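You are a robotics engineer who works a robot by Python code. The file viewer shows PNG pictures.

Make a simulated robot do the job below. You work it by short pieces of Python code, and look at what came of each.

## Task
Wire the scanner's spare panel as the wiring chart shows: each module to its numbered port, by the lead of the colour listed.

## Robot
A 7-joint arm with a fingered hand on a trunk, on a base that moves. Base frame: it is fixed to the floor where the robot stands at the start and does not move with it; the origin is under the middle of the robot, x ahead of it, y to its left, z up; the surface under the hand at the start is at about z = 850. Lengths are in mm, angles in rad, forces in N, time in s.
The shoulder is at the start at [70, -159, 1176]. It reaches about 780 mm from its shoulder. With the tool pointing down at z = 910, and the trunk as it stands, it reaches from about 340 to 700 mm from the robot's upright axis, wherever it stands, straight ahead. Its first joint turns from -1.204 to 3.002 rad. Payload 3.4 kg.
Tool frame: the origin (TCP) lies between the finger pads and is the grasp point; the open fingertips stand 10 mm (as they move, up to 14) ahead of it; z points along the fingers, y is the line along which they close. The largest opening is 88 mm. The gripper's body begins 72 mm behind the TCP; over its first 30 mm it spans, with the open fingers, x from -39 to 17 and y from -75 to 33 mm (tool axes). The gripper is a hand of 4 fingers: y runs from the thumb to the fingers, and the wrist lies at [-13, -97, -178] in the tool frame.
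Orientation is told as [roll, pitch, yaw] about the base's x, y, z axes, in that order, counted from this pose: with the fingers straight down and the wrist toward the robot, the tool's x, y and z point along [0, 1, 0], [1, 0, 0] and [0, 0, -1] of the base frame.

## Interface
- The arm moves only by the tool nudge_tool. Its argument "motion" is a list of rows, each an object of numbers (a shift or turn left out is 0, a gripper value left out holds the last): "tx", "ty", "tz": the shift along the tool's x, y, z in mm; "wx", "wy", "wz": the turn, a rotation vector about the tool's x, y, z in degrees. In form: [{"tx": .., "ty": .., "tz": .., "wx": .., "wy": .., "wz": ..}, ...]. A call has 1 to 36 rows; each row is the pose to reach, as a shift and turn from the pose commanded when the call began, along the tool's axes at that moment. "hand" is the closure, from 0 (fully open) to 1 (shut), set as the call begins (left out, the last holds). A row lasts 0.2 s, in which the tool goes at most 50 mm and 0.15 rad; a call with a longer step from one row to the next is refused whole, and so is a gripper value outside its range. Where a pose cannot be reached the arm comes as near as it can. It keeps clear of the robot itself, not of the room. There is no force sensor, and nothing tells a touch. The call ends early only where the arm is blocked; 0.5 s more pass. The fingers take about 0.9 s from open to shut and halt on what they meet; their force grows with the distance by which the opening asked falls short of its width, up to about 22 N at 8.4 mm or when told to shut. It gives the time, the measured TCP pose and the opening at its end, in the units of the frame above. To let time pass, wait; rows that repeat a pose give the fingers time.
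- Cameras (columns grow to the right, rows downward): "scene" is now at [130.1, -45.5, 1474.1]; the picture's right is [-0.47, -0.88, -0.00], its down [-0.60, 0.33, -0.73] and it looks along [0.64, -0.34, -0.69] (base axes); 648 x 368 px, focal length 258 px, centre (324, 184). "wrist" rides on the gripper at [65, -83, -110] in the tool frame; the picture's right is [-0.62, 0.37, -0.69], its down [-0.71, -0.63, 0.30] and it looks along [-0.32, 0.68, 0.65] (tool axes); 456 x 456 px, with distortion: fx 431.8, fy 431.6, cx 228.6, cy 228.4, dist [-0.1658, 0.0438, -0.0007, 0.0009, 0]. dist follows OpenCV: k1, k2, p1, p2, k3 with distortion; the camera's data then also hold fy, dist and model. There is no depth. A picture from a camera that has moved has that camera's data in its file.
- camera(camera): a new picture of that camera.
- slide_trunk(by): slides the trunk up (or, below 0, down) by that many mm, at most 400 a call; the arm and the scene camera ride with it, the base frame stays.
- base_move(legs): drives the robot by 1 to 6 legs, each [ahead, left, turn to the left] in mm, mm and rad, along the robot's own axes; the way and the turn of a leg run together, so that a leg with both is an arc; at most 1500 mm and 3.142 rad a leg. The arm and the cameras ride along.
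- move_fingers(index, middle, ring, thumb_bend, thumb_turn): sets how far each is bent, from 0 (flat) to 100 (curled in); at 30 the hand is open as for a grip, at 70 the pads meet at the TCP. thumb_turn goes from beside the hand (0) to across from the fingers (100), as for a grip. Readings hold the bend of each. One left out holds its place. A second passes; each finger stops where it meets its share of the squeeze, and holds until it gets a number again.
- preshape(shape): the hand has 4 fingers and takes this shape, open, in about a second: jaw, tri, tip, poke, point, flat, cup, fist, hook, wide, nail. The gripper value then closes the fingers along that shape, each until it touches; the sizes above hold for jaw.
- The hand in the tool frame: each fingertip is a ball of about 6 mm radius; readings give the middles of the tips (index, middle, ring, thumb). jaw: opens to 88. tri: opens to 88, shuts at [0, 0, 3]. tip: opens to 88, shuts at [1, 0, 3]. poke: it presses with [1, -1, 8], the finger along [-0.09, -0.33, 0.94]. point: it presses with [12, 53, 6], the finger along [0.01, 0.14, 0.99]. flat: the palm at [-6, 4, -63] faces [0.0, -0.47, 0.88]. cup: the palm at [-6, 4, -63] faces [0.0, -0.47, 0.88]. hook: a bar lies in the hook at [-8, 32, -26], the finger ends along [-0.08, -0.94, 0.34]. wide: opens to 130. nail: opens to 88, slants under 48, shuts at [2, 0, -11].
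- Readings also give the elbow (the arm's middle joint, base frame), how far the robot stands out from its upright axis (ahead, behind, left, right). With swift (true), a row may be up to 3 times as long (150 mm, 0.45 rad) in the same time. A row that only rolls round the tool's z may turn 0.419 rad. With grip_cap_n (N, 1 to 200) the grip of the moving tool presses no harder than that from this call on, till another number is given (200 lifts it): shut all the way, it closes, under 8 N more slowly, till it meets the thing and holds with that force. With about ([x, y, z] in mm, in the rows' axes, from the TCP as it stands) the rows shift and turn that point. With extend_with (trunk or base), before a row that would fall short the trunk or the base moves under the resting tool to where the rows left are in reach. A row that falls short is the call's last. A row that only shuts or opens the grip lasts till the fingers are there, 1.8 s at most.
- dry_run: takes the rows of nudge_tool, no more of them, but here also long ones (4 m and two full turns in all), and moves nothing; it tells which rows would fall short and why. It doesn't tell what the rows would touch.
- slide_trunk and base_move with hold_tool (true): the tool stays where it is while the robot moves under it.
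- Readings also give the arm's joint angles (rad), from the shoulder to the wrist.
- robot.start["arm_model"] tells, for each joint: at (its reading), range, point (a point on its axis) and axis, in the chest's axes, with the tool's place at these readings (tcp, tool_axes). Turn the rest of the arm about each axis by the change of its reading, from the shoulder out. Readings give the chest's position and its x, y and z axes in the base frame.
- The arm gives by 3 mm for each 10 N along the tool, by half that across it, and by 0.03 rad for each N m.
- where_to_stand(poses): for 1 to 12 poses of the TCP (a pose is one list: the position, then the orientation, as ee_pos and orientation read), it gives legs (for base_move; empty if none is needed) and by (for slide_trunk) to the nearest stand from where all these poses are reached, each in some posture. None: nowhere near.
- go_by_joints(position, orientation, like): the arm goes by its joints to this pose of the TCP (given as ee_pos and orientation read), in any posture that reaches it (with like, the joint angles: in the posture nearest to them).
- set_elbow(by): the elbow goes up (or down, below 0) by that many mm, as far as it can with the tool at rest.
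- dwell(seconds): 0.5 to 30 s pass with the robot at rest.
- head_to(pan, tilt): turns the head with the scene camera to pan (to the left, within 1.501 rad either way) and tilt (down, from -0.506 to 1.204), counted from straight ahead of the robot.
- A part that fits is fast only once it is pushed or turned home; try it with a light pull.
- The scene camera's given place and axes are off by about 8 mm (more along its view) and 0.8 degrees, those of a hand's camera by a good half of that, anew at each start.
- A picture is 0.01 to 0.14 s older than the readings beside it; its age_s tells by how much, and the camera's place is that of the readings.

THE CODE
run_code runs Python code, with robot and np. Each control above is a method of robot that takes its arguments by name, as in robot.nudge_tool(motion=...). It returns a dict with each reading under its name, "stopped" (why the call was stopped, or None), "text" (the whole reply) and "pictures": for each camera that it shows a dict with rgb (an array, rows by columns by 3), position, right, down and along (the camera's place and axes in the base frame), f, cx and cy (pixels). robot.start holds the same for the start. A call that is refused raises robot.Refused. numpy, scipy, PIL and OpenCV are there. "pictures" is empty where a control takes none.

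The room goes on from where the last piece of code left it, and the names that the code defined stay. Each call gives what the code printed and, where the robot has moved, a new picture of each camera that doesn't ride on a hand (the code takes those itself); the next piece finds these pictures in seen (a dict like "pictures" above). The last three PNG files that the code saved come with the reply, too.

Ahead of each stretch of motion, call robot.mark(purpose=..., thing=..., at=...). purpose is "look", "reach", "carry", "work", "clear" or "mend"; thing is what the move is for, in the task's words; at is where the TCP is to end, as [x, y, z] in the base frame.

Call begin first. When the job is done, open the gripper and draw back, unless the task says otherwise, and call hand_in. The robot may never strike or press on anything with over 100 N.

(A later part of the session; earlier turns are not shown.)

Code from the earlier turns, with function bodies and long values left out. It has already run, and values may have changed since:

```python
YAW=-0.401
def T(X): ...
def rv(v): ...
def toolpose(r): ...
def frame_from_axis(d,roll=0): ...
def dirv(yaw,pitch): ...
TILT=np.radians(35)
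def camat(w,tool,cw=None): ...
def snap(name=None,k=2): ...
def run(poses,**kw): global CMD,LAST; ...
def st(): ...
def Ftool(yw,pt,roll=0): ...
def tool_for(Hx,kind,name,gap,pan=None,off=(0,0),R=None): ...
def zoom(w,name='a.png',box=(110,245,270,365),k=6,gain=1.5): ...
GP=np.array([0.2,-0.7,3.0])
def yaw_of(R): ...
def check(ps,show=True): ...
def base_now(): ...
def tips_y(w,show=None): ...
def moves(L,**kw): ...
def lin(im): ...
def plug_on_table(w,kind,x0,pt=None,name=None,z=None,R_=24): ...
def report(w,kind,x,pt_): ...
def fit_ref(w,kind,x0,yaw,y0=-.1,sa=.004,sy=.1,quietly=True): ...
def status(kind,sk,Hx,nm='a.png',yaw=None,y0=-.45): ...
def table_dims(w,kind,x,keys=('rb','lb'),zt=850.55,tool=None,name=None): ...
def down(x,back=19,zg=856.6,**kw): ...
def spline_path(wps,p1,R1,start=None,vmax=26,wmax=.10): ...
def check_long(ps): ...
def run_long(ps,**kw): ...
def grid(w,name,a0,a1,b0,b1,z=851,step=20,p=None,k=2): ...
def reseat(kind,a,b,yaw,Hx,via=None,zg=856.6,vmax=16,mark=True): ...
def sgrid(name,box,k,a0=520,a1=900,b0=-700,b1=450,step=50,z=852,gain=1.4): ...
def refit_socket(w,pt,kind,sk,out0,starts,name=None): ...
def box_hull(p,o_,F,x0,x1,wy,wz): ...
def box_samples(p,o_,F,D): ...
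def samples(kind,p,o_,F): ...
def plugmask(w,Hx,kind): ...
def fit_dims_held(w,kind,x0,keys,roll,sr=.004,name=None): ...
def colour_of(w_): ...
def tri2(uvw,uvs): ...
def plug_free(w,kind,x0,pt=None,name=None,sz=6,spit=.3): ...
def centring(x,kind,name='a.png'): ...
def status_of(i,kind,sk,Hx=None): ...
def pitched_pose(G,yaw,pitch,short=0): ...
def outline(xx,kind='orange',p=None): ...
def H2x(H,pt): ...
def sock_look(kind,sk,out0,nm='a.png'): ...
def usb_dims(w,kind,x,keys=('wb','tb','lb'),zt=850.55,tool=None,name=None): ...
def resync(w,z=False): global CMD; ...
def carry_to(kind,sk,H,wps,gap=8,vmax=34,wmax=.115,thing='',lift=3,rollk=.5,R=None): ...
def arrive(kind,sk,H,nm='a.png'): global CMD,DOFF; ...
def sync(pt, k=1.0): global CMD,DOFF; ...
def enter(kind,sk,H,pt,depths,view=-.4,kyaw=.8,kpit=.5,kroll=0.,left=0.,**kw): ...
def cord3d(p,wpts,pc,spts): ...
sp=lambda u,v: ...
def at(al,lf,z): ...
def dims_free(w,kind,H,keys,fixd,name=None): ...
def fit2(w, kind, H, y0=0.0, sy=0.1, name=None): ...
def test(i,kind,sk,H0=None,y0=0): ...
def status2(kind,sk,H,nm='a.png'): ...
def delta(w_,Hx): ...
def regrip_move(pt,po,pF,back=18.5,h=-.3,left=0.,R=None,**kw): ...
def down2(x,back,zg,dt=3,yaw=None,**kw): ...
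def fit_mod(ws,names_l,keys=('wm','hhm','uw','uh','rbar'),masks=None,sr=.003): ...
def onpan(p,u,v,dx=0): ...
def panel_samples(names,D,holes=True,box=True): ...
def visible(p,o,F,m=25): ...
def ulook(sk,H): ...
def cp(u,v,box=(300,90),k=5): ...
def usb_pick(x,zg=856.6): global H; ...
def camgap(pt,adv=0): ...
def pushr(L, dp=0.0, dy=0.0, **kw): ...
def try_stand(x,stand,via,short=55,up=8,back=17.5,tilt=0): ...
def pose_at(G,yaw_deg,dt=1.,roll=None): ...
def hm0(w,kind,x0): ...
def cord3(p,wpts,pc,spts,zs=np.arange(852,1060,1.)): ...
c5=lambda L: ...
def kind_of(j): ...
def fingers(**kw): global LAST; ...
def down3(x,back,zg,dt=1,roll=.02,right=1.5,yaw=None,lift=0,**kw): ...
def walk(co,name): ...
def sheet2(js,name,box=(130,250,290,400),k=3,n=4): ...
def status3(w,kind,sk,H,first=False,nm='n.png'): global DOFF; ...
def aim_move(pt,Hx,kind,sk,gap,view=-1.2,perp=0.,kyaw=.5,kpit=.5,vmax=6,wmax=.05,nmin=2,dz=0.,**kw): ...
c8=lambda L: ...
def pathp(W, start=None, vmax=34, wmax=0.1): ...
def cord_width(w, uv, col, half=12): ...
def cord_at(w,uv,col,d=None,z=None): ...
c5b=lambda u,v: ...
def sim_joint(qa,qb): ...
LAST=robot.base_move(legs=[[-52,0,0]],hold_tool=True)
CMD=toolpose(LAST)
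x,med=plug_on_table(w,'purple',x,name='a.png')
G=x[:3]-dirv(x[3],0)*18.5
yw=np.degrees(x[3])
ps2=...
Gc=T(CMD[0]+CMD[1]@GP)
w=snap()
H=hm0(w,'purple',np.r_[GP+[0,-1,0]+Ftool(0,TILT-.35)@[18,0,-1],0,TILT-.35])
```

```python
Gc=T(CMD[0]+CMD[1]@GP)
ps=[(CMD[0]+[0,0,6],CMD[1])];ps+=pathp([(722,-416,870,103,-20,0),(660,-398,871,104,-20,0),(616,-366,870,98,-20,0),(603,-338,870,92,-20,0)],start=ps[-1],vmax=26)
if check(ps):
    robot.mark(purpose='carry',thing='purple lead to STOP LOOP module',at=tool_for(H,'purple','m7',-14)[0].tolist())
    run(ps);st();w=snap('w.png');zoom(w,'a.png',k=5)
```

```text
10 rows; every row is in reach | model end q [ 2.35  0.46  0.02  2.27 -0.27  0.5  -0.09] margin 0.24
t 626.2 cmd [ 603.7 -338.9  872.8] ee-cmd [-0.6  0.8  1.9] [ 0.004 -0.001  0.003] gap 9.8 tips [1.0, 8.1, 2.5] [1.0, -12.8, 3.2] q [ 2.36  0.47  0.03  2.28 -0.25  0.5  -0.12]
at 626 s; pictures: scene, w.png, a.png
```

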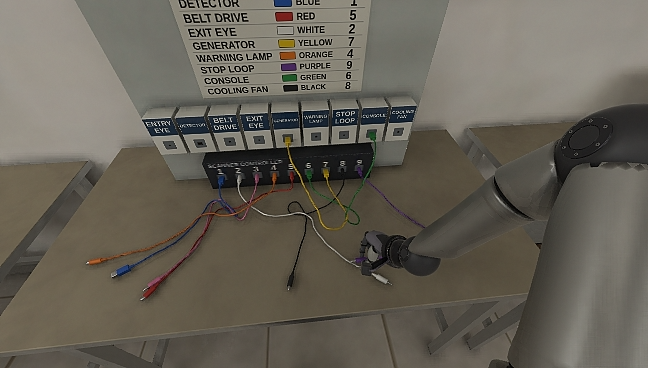

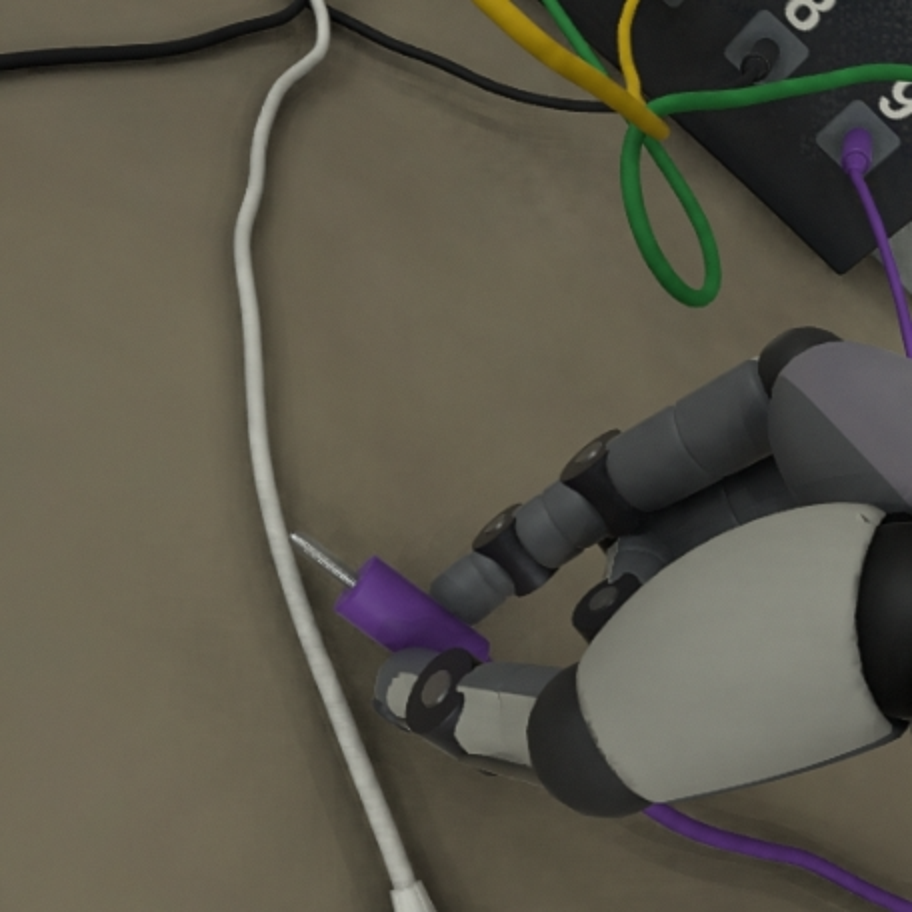

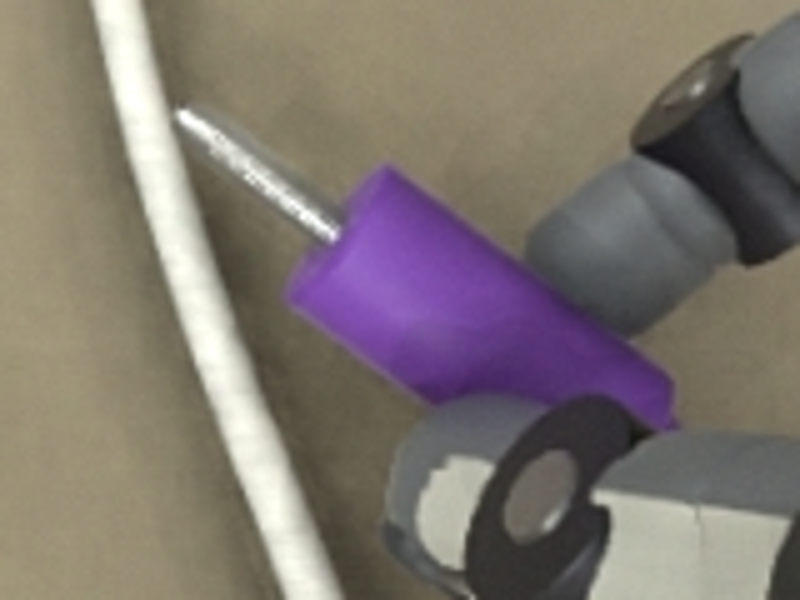

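```python
H=hm0(w,'purple',np.r_[GP+[0,-1,0]+Ftool(0,TILT-.35)@[18,0,-1],-.03,TILT-.35])
x_,sd,e,med=fit2(w,'purple',H,name='n.png');print(x_.round(2),np.degrees([x_[3],x_[4]-TILT]).round(1),e.round(1),med)
```

```text
t 626.2 SUM 2.50 diff 18.06 span 22.4 mid [-17.9  -0.1   2.2] ang [ -2.2 -23.2] I [0.6 9.3 3.6] T [  0.4 -13.1   2.2]
[17.57 -2.68  8.62 -0.04  0.2   6.03 25.74 13.94  1.75] [ -2.5 -23.5] [-17.9  -0.    2.3] 0.13099489480100188
at 626 s; pictures: n.png
```

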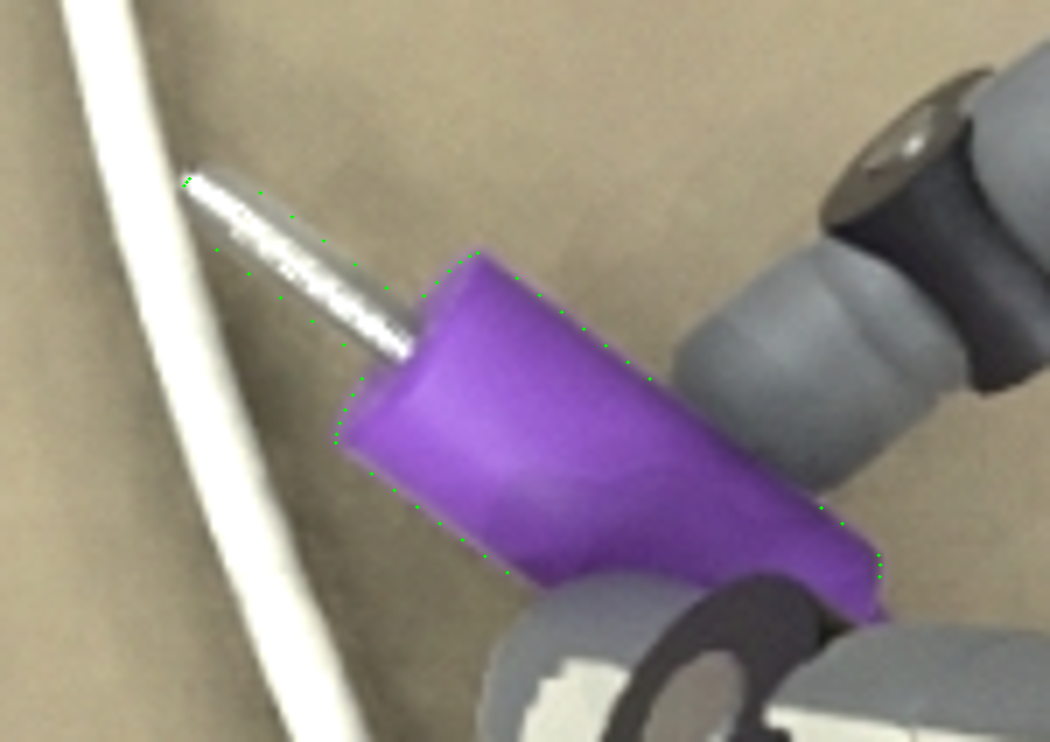

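```python
WH=(1,1,1)
for uv in [(243,260),(253,380),(262,470),(282,565),(310,640),(345,730),(380,820)]:print(uv,cord_at(w,uv,WH,z=852.6),cord_at(w,uv,WH,d=3.8))
print('plug',H2x(H,w['tool']).round(2),np.degrees(H2x(H,w['tool'])[3:]).round(1))
```

```text
(243, 260) (np.float64(3.49), array([ 660.5, -257.6,  852.6])) [ 673.3 -253.7  839.9]
(253, 380) (np.float64(3.48), array([ 635.2, -279.5,  852.6])) [ 646.1 -277.5  839.4]
(262, 470) (np.float64(3.58), array([ 618.7, -293.6,  852.6])) [ 624.8 -293.1  844. ]
(282, 565) (np.float64(3.62), array([ 605. , -308.7,  852.6])) [ 609.3 -309.1  845.5]
(310, 640) (np.float64(3.63), array([ 595.6, -321. ,  852.6])) [ 599.2 -321.9  846. ]
(345, 730) (np.float64(3.74), array([ 585.4, -335.5,  852.6])) [ 586.6 -336.1  850.3]
(380, 820) (np.float64(3.81), array([ 575.6, -349.4,  852.6])) [ 575.4 -349.2  853.1]
plug [ 600.16 -319.5   869.78    1.65    0.06] [94.3  3.3]
at 626 s; pictures: none, as the robot has not moved
```

```python
AN=np.array([612.,-301.]);yw=83
ps=pathp([(607.5,-316,871,87,-15,.02),(AN[0]+.6,AN[1],862.0,yw,-9,.03)],vmax=12,wmax=.07)
ps2=pathp([(AN[0]+.3,AN[1],859.5,yw,-3,.03),(AN[0],AN[1],857.2,yw,3,.03)],start=ps[-1],vmax=6,wmax=.075)
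if check(ps+ps2):
    robot.mark(purpose='mend',thing='purple plug, deeper grip',at=ps2[-1][0].tolist())
    run(ps);run(ps2,hand=0.83);st();w=snap('w.png');zoom(w,'a.png',k=5)
```

```text
11 rows; every row is in reach | model end q [ 2.1   0.85  0.25  2.19 -0.47  0.49  0.06] margin 0.24
t 629.2 cmd [ 612.5 -303.1  859.4] ee-cmd [-0.3 -1.   0.6] [-0.    -0.001 -0.002] gap 13.9 tips [0.9, 11.7, 2.3] [1.1, -14.9, 2.0] q [ 2.11  0.84  0.24  2.2  -0.46  0.51  0.06]
at 629 s; pictures: scene, w.png, a.png
```

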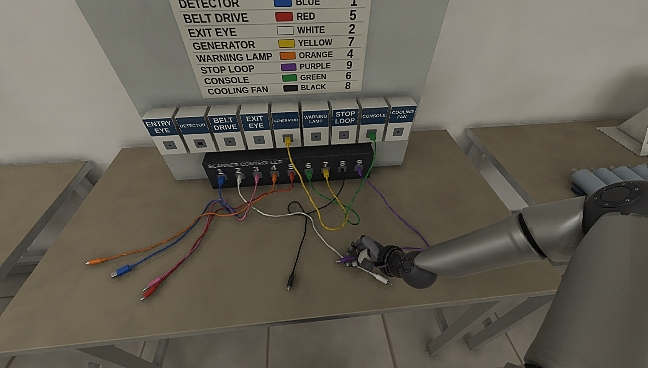

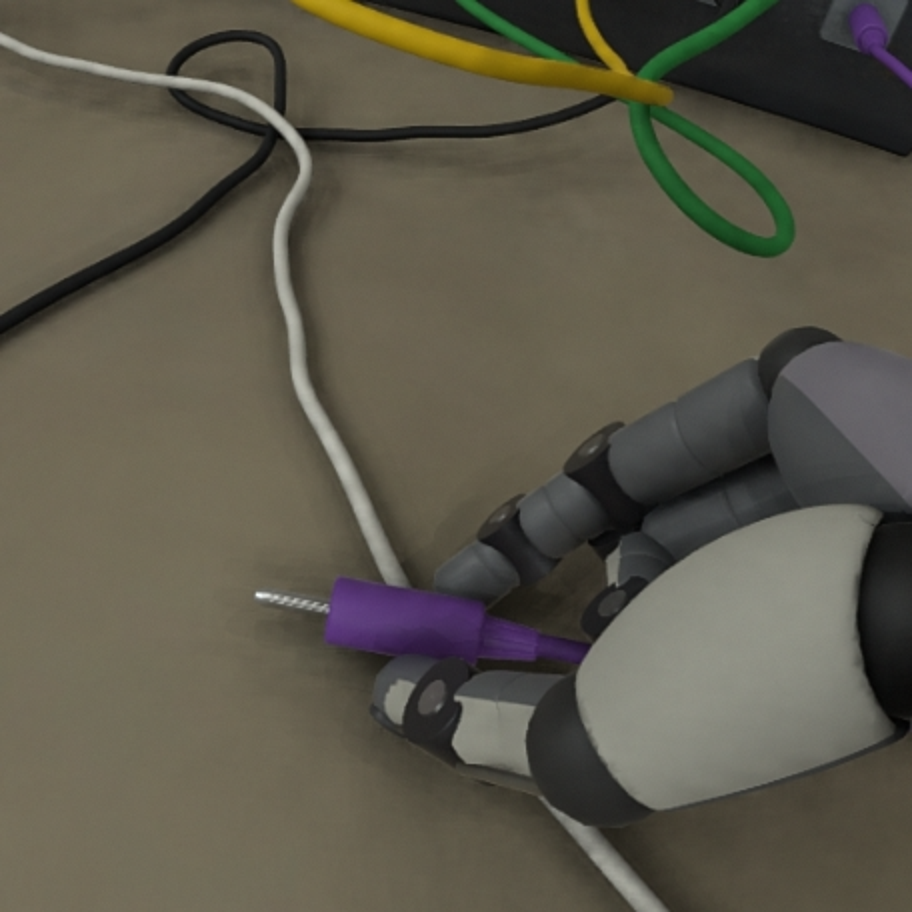

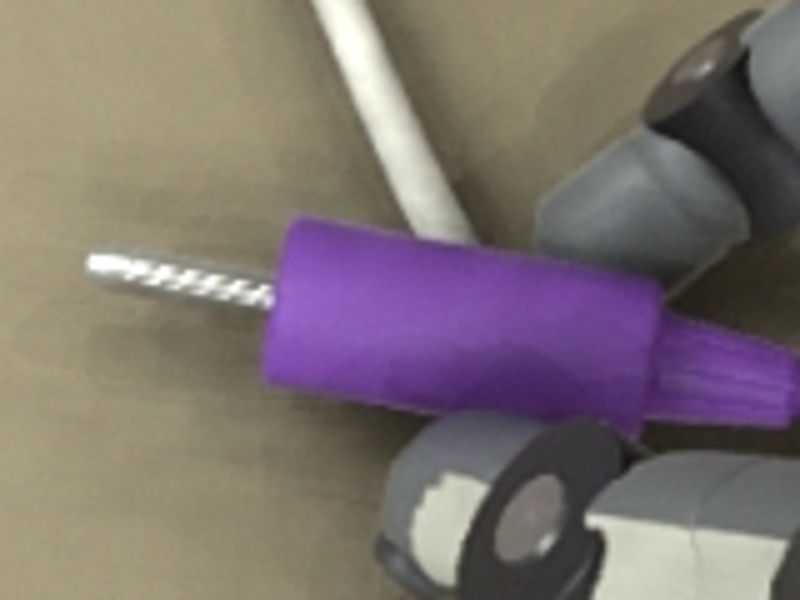

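```python
x0=np.r_[606.,-283.,860.,np.radians(102),0.]
xa,med=plug_on_table(w,'purple',x0,z=860.,R_=14)
xb,med=plug_free(w,'purple',xa,name='n.png',sz=2,spit=.15)
def tips_in(w,x,kind='purple'):
    a,b=tips_y(w);pt=w['tool'];Fq=frame_from_axis(dirv(x[3],x[4]));f_=lambda v:(Fq.T@(T(pt[0]+pt[1]@v)-x[:3])).round(1)
    c=T(camat(w,pt)['position']);A_,B_=T(pt[0]+pt[1]@a),T(pt[0]+pt[1]@b);n=np.cross(Fq[:,0],x[:3]-c);n/=np.linalg.norm(n);n*=np.sign(n[2])
    print('I',f_(a),'T',f_(b),'uI %.2f uT %.2f SUM %.2f'%((A_-x[:3])@n,(B_-x[:3])@n,(A_+B_-2*x[:3])@n),'tips z',A_[2].round(1),B_[2].round(1))
tips_in(w,xb)
for uv in [(330,440),(365,515),(392,575),(570,825),(620,875)]:print(uv,cord_at(w,uv,WH,z=852.5))
```

```text
plug [ 608.4 -281.4  859.6] yaw,pitch [98.8 -0.6] n 49 med 0.16
plug [ 608.9 -281.4  858.8] yaw,pitch [97.7 -2.6] sd [0.4 0.2 0.7] [0.8 1.2] n 50 med 0.23
I [-22.4 -12.6  -2.9] T [-17.3  13.2  -1. ] uI 9.20 uT -11.79 SUM -2.59 tips z 856.9 858.6
(330, 440) (np.float64(3.59), array([ 652.2, -265. ,  852.5]))
(365, 515) (np.float64(3.61), array([ 635.8, -278.8,  852.5]))
(392, 575) (np.float64(3.83), array([ 624.2, -288.4,  852.5]))
(570, 825) (np.float64(2.14), array([ 587.3, -330.9,  852.5]))
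(620, 875) (np.float64(3.82), array([ 581.5, -340.6,  852.5]))
at 629 s; pictures: n.png
```

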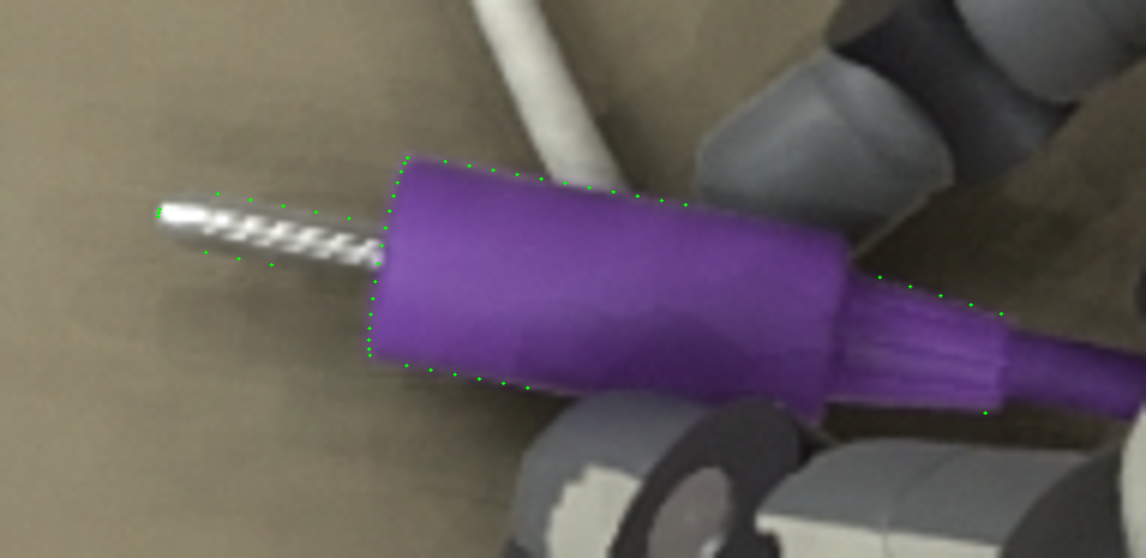

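```python
Gc=T(CMD[0]+CMD[1]@GP)+dirv(xb[3],0)*1.3+[0,0,2.2]
run(pathp([(*Gc,92,6,.03)],vmax=5,wmax=.07));st();w=snap()
xb,med=plug_free(w,'purple',xb,name='n.png',sz=1.5,spit=.1);tips_in(w,xb)
```

```text
t 631.0 cmd [ 612.7 -301.8  861.5] ee-cmd [-1.1  1.1 -0.5] [-0.004 -0.001 -0.001] gap 16.7 tips [-0.2, 13.2, 2.8] [0.0, -14.1, 2.2] q [ 2.04  1.    0.36  2.11 -0.71  0.26  0.1 ]
plug [ 609.6 -281.4  858.1] yaw,pitch [101.1  -4.6] sd [0.4 0.2 0.7] [0.9 1.4] n 51 med 0.23
I [-19.6 -13.   -1.1] T [-17.   16.1   0.8] uI 10.36 uT -13.07 SUM -2.71 tips z 858.6 860.3
at 631 s; pictures: scene, n.png
```

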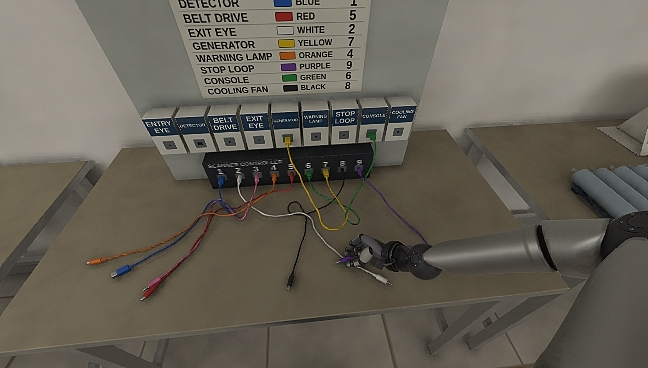

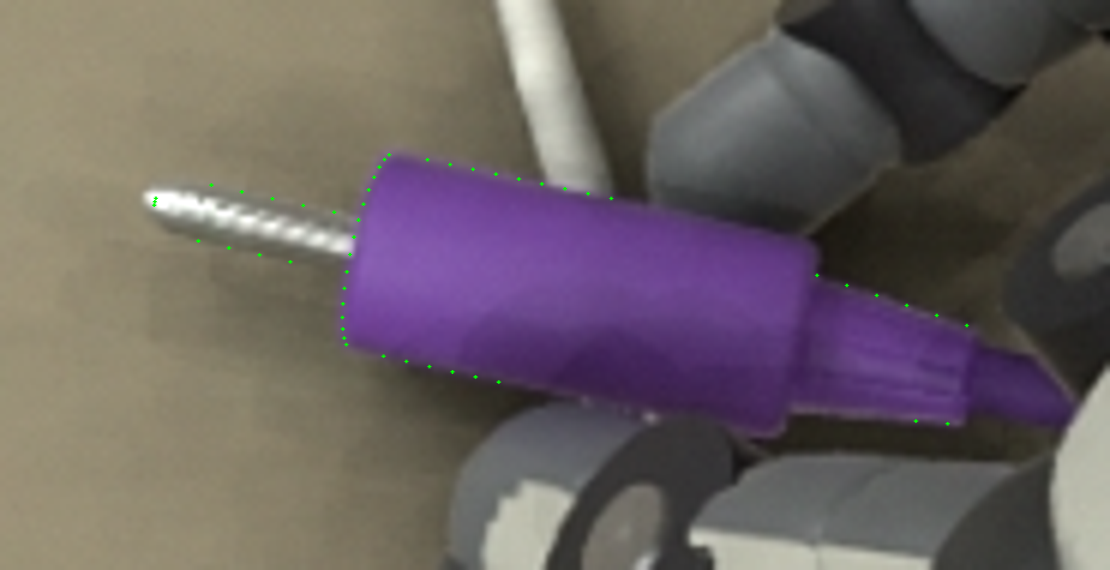

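```python
run([CMD]*2,hand=0.94);st();w=snap();zoom(w,'a.png',k=5)
H=hm0(w,'purple',np.r_[GP+Ftool(0,TILT+.18)@[18,0,0],-.06,TILT+.18])
```

```text
t 632.5 cmd [ 612.7 -301.8  861.5] ee-cmd [-1.1  1.2 -0.5] [-0.004 -0.001 -0.001] gap 9.4 tips [1.5, 9.5, 2.8] [-0.2, -10.5, 1.8] q [ 2.04  1.    0.36  2.11 -0.71  0.26  0.1 ]
t 632.5 SUM -2.78 diff 17.39 span 21.6 mid [-17.7   0.   -2.4] ang [-4.3 13.9] I [ 0.8 10.7  3.6] T [ -0.3 -10.9   1.6]
at 632 s; pictures: scene, a.png
```

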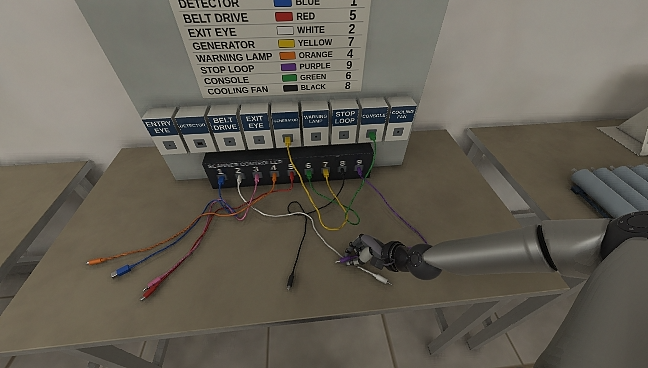

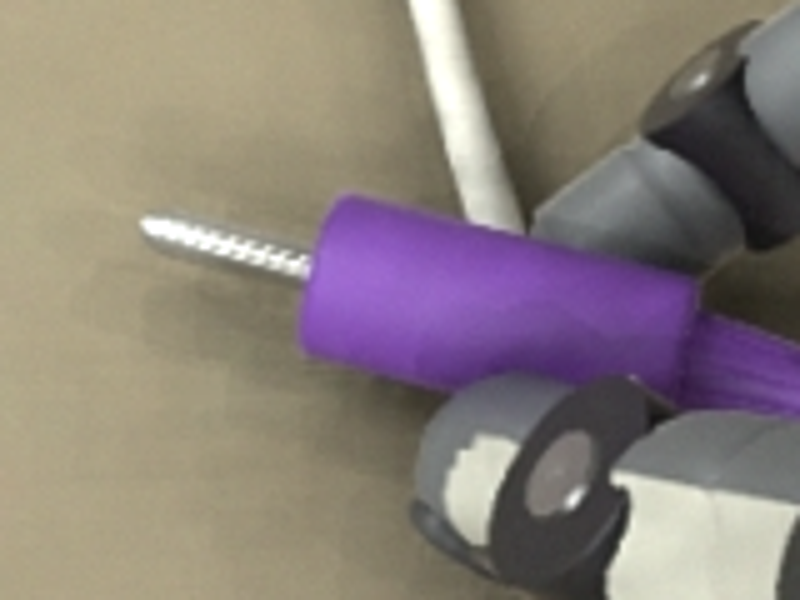

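```python
def lift_path(kind,sk,H,wps,gap=9,dpit=-9,vmax=34,wmax=.125,lift=5,dt0=None):
    # H: plug in hand now; expect the cord's weight to tip it up by dpit on the way
    Hc=H.copy();F_=Ftool(*H[3:5]);g=H[:3]-F_[:,0]*18;Hc[4]+=np.radians(dpit);Hc[3]*=.6;Hc[:3]=g+Ftool(*Hc[3:5])[:,0]*18
    p1,R1=tool_for(Hc,kind,sk,gap);p1,R1=tool_for(Hc,kind,sk,gap,R=rv(dirv(YAW,0)*.03)@R1)
    G1=T(p1+R1@GP);y1=np.degrees(yaw_of(R1));t1=np.degrees(np.arcsin(R1[2,0])-TILT);r1=-R1[2,1]
    pre=[(CMD[0]+[0,0,lift],CMD[1])] if lift else []
    t0=np.degrees(np.arcsin(CMD[1][2,0])-TILT);n=len(wps)
    W=[(*w_[:4],t0+(t1-t0)*(j+1)/(n+1),.03) for j,w_ in enumerate(wps)]+[(G1[0]-16,G1[1]+np.clip((wps[-1][1]-G1[1])*.1,-5,5),G1[2]+1.5,y1,t1,r1),(*G1,y1,t1,r1)]
    ps=pre+pathp(W,start=pre[-1] if pre else CMD,vmax=vmax,wmax=wmax);ps[-1]=(p1,R1)
    print('end',G1.round(1),'yaw %.1f dt %.1f'%(y1,t1));return ps,Hc
ps,Hc=lift_path('purple','m7',H,[(619,-310,908,90),(662,-334,988,74),(722,-338,1032,44),(790,-331,1040,12)])
if check(ps+[tool_for(Hc,'purple','m7',-24,R=ps[-1][1])]):
    robot.mark(purpose='carry',thing='purple lead to STOP LOOP module',at=tool_for(Hc,'purple','m7',-14)[0].tolist())
    run(ps);w=snap();st();zoom(w,'a.png',k=5)
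```

```text
end [ 864.9 -327.1 1030.7] yaw -2.7 dt 4.8
20 rows; every row is in reach | model end q [ 2.02 -0.26 -0.    0.84 -0.88 -0.95  2.58] margin 0.03
t 637.5 cmd [ 862.8 -327.8 1032.9] ee-cmd [-0.   0.3 -1.1] [ 0.001  0.001 -0.005] gap 9.4 tips [1.5, 9.5, 2.8] [0.7, -8.7, 2.6] q [ 2.13 -0.06  0.37  1.13  1.79  1.07 -0.31]
at 638 s; pictures: scene, a.png
```

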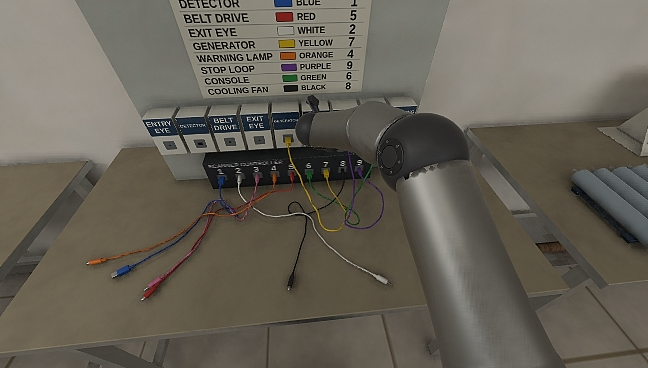

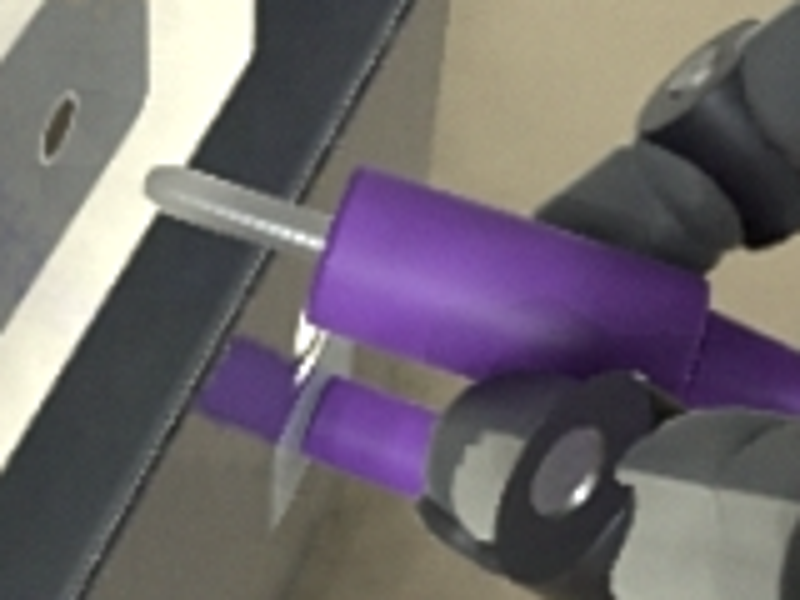

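```python
H,pt,est,H2=status3(w,'purple','m7',Hc,True)
```

```text
t 637.5 SUM -3.84 span 21.2 back 17.7 Iy 10.8 Ty -10.4 | lag [ 0.5  0.1 -1.6] panel (172, 0.08)
  held: depth -8.9 view -0.31 perp -1.13 [ 1.8 -0.3]  fit2: depth -8.9 view 2.14 perp -1.24 [4.2 2.9] rb 5.91 med 0.13 -> view 2.22 (1.42 3.01)
  mid vs axis [-40.6  -0.1  -4. ] in hand [-4.6  5.4] cam [-53.  82. 128.]
at 638 s; pictures: n.png
```

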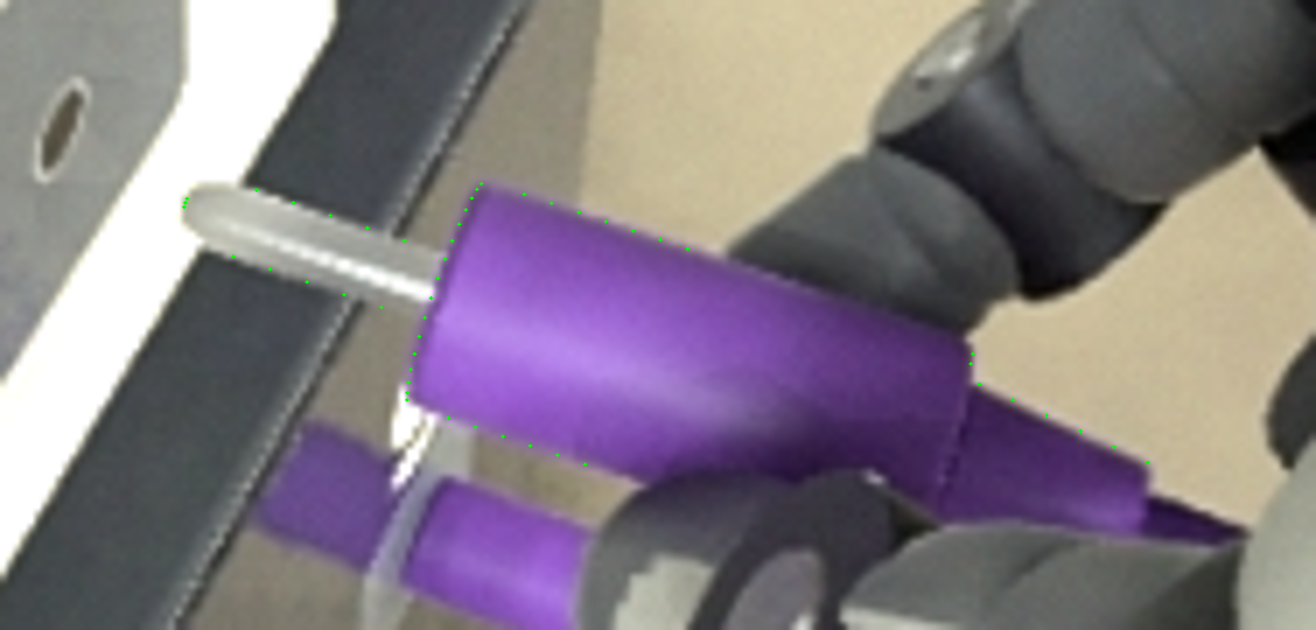

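```python
H,pt,est,H2=status3(w,'purple','m7',H2,True,nm=None)
Ha=(H+H2)/2
sync(pt,.6)
aim_move(pt,Ha,'purple','m7',2.0,view=-1.2,dz=-.6,kpit=.7,kyaw=.6,wmax=.06);w=snap();st()
```

```text
t 637.5 SUM -3.92 span 21.2 back 18.0 Iy 10.8 Ty -10.4 | lag [ 0.5  0.1 -1.6] panel (172, 0.08)
  held: depth -8.8 view 0.58 perp -1.19 [3.2 1.6]  fit2: depth -8.9 view 2.14 perp -1.24 [4.2 2.9] rb 5.91 med 0.13 -> view 2.66 (2.33 3.00)
  mid vs axis [-40.6  -0.1  -4. ] in hand [-6.1  3.5] cam [-53.  82. 128.]
4 rows, tip shift [ 6.8 -2.4 -2.1]
t 639.2 cmd [ 869.8 -328.8 1030.7] ee-cmd [ 0.6 -0.9  0.9] [-0.002 -0.003  0.001] gap 10.9 tips [1.5, 9.5, 2.8] [0.4, -10.0, 1.8] q [ 2.08 -0.08  0.38  1.02  1.83  1.13 -0.38]
at 639 s; pictures: scene
```

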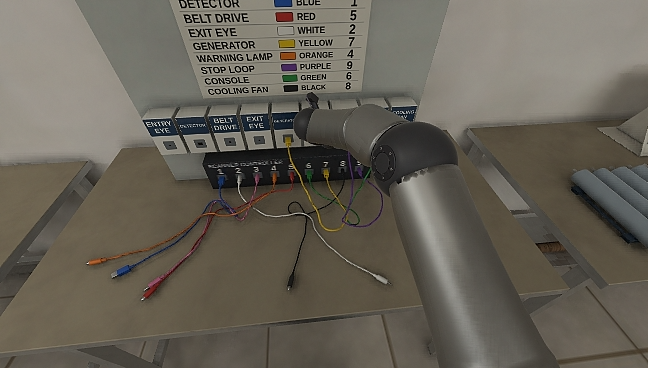

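```python
H,pt,est,H2=status3(w,'purple','m7',Ha);zoom(w,'a.png',k=6)
```

```text
t 639.2 SUM -4.31 span 21.8 back 18.0 Iy 11.3 Ty -10.5 | lag [-0.3  0.2  1. ] panel (177, 0.07)
  held: depth -2.6 view 0.71 perp 2.38 [-0.3  3.3]  fit2: depth -2.6 view 1.91 perp 2.28 [0.7 4.5] rb 5.91 med 0.12 -> view 2.62 (2.43 2.80)
  mid vs axis [-34.4  -1.2  -3.6] in hand [-4.6  0.2] cam [-41.  81. 128.]
at 639 s; pictures: n.png, a.png
```

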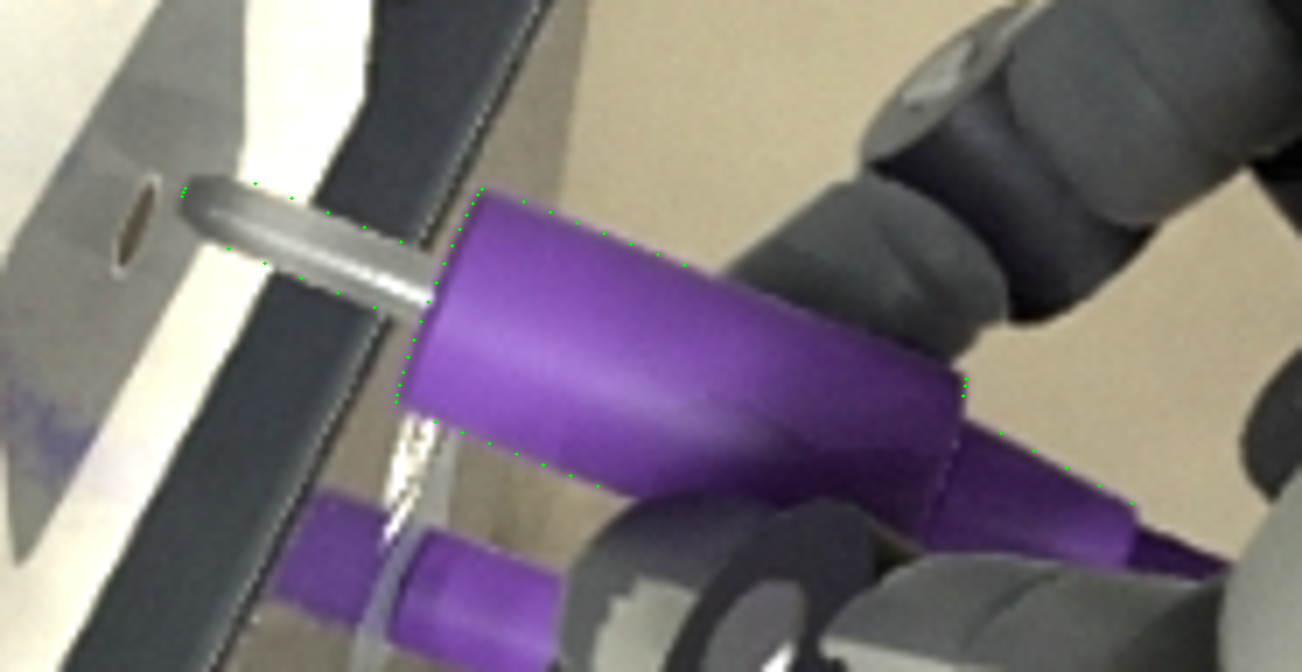

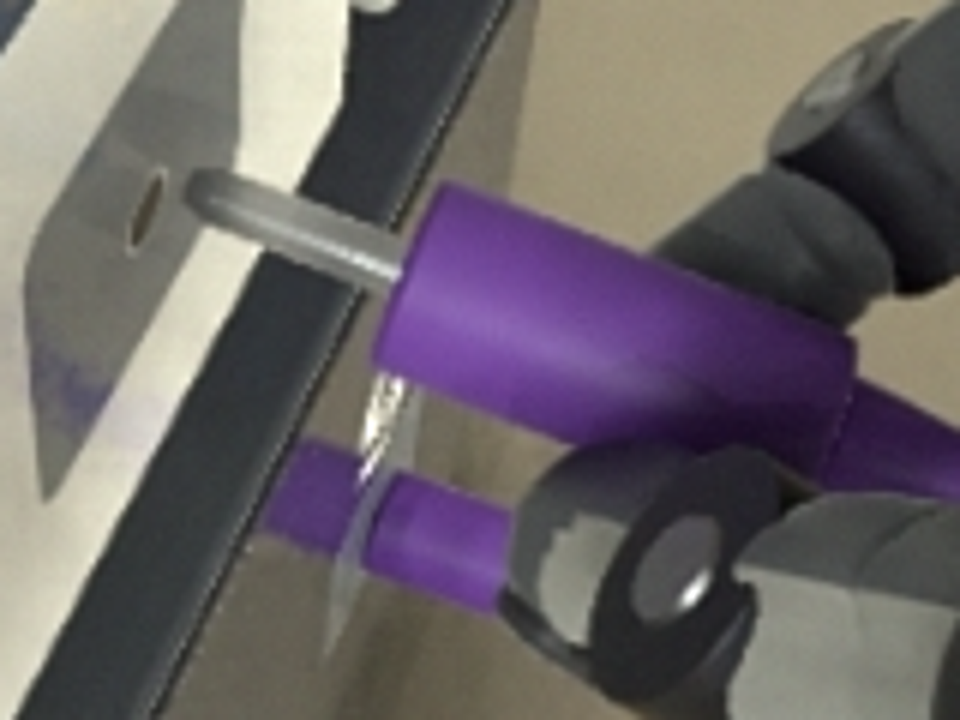

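```python
moves([(.9,.4,-3.2),(2.0,.5,-4.6)]);w=snap();st()
```

```text
t 640.4 cmd [ 871.8 -328.3 1026.1] ee-cmd [-0.2 -1.3  0.3] [-0.002 -0.003  0.001] gap 8.1 tips [1.5, 9.5, 2.8] [0.4, -10.0, 1.8] q [ 2.07 -0.08  0.38  1.    1.82  1.13 -0.38]
at 640 s; pictures: scene
```

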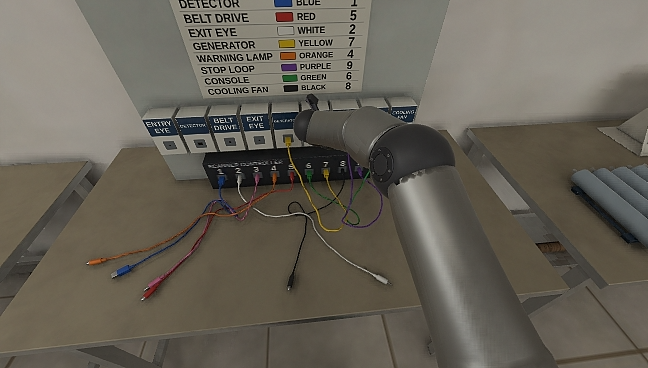

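```python
H,pt,est,H2=status3(w,'purple','m7',H2);zoom(w,'a.png',k=6)
```

```text
t 640.4 SUM -4.10 span 20.9 back 18.2 Iy 10.9 Ty -10.1 | lag [-0.7 -0.   1.2] panel (168, 0.07)
  held: depth -1.1 view -2.67 perp 0.58 [-1.2  4.9]  fit2: depth -1.1 view -1.37 perp 0.57 [-0.4  6.1] rb 5.89 med 0.11 -> view -0.73 (-0.82 -0.64)
  mid vs axis [-32.9  -1.   -8. ] in hand [-3.7 -1.4] cam [-39.  82. 124.]
at 640 s; pictures: n.png, a.png
```

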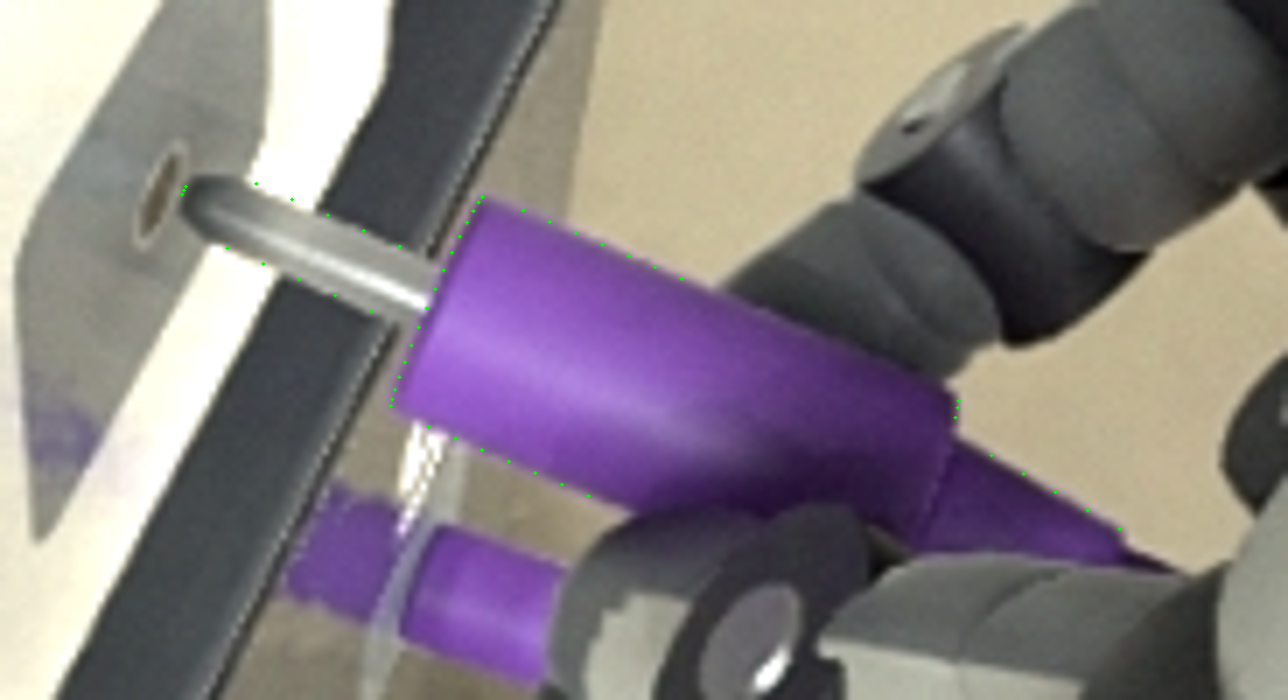

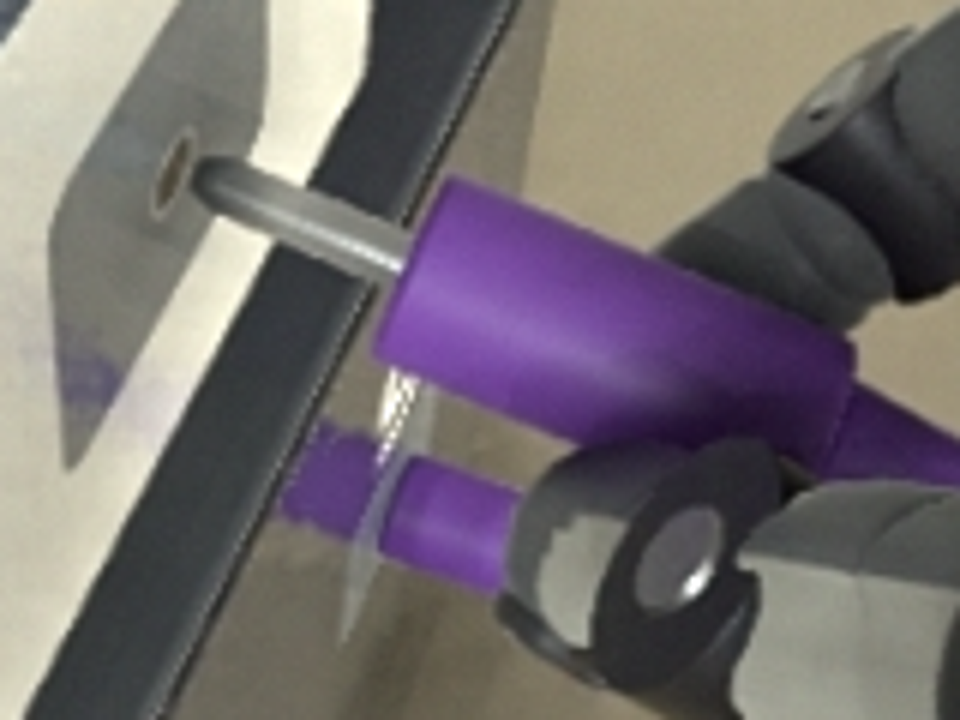

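```python
robot.mark(purpose='work',thing='purple plug into STOP LOOP socket',at=tool_for(H,'purple','m7',-14)[0].tolist())
moves([(1.2,1.1,-.2),(3.8,1.2,-.1)]);w=snap();st()
```

```text
t 641.4 cmd [ 875.6 -327.1 1026. ] ee-cmd [-2.5  0.6  2.1] [-0.002 -0.001 -0.001] gap 8.5 tips [1.5, 9.5, 2.8] [0.4, -8.3, 2.2] q [ 2.05 -0.08  0.39  0.97  1.83  1.13 -0.39]
at 642 s; pictures: scene
```

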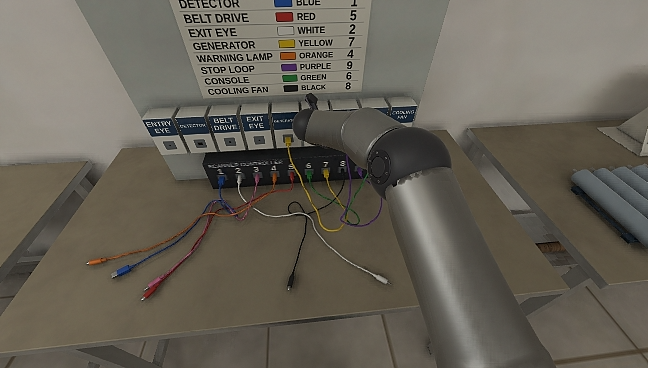

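```python
H,pt,est,H2=status3(w,'purple','m7',H2);zoom(w,'a.png',k=6)
```

```text
t 641.4 SUM -4.50 span 20.5 back 18.3 Iy 10.4 Ty -10.2 | lag [-1.1  0.3  1.6] panel (162, 0.07)
  held: depth 2.3 view -0.50 perp -0.08 [-1.7  6.7]  fit2: depth 2.3 view 0.47 perp -0.20 [-0.8  7.5] rb 5.86 med 0.16 -> view 1.26 (1.49 1.03)
  mid vs axis [-29.3   0.9  -7.7] in hand [-3.3 -3.2] cam [-36.  83. 124.]
at 642 s; pictures: n.png, a.png
```

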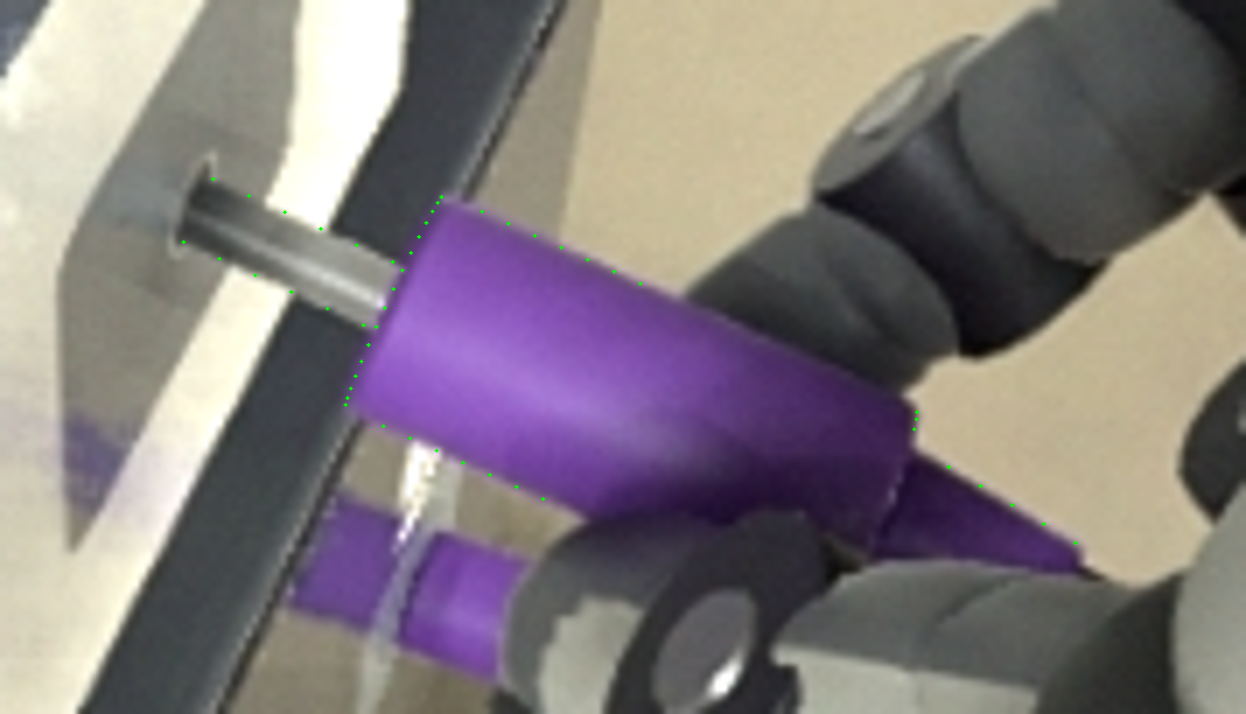

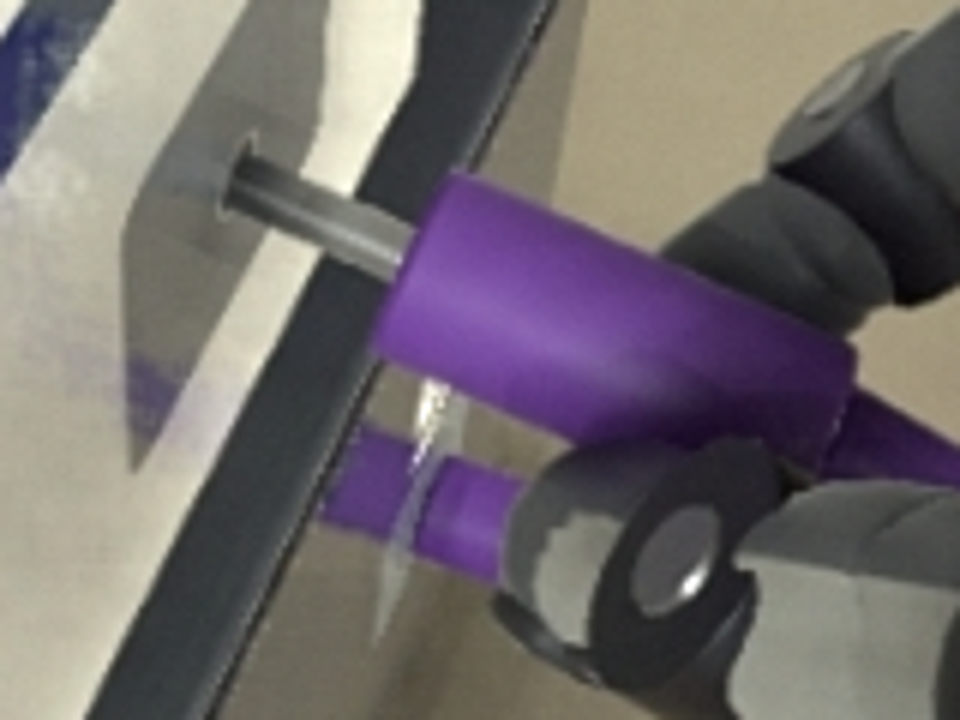

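```python
moves([(1.3,0,2.8),(2.8,-.1,4.6),(4.4,-.1,5.6)]);w=snap();st()
```

```text
t 642.8 cmd [ 880.  -327.2 1031.6] ee-cmd [-1.9 -0.1  0.5] [-0.002 -0.001 -0.001] gap 8.3 tips [1.5, 9.5, 2.8] [-1.0, -10.1, 1.7] q [ 2.04 -0.08  0.39  0.93  1.83  1.15 -0.42]
at 643 s; pictures: scene
```

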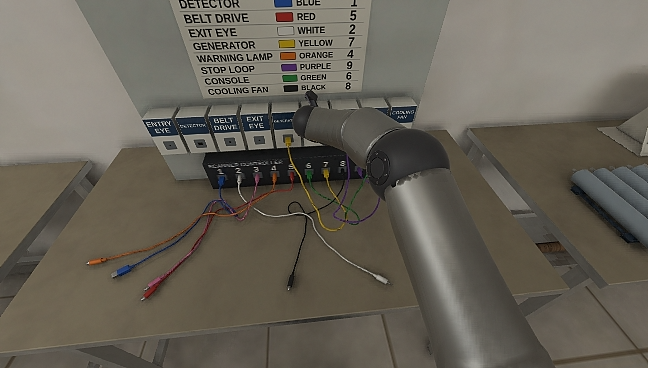

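```python
def repitch(H,deg):
    Hc=H.copy();g=H[:3]-Ftool(*H[3:5])[:,0]*18;Hc[4]+=np.radians(deg);Hc[:3]=g+Ftool(*Hc[3:5])[:,0]*18;return Hc
H,pt,est,H2=status3(w,'purple','m7',repitch(H2,6));zoom(w,'a.png',k=6)
```

```text
t 642.8 SUM -4.61 span 21.1 back 16.4 Iy 10.9 Ty -10.1 | lag [-1.9  0.3  1. ] panel (161, 0.08)
  held: depth 4.3 view 0.66 perp 0.19 [-0.3 -1.4]  fit2: depth 4.4 view 0.91 perp 0.12 [ 0. -1.] rb 5.88 med 0.12 -> view 2.07 (2.53 1.62)
  mid vs axis [-26.1   0.5  -2.7] in hand [-4.5  4.9] cam [-32.  83. 129.]
at 643 s; pictures: n.png, a.png
```

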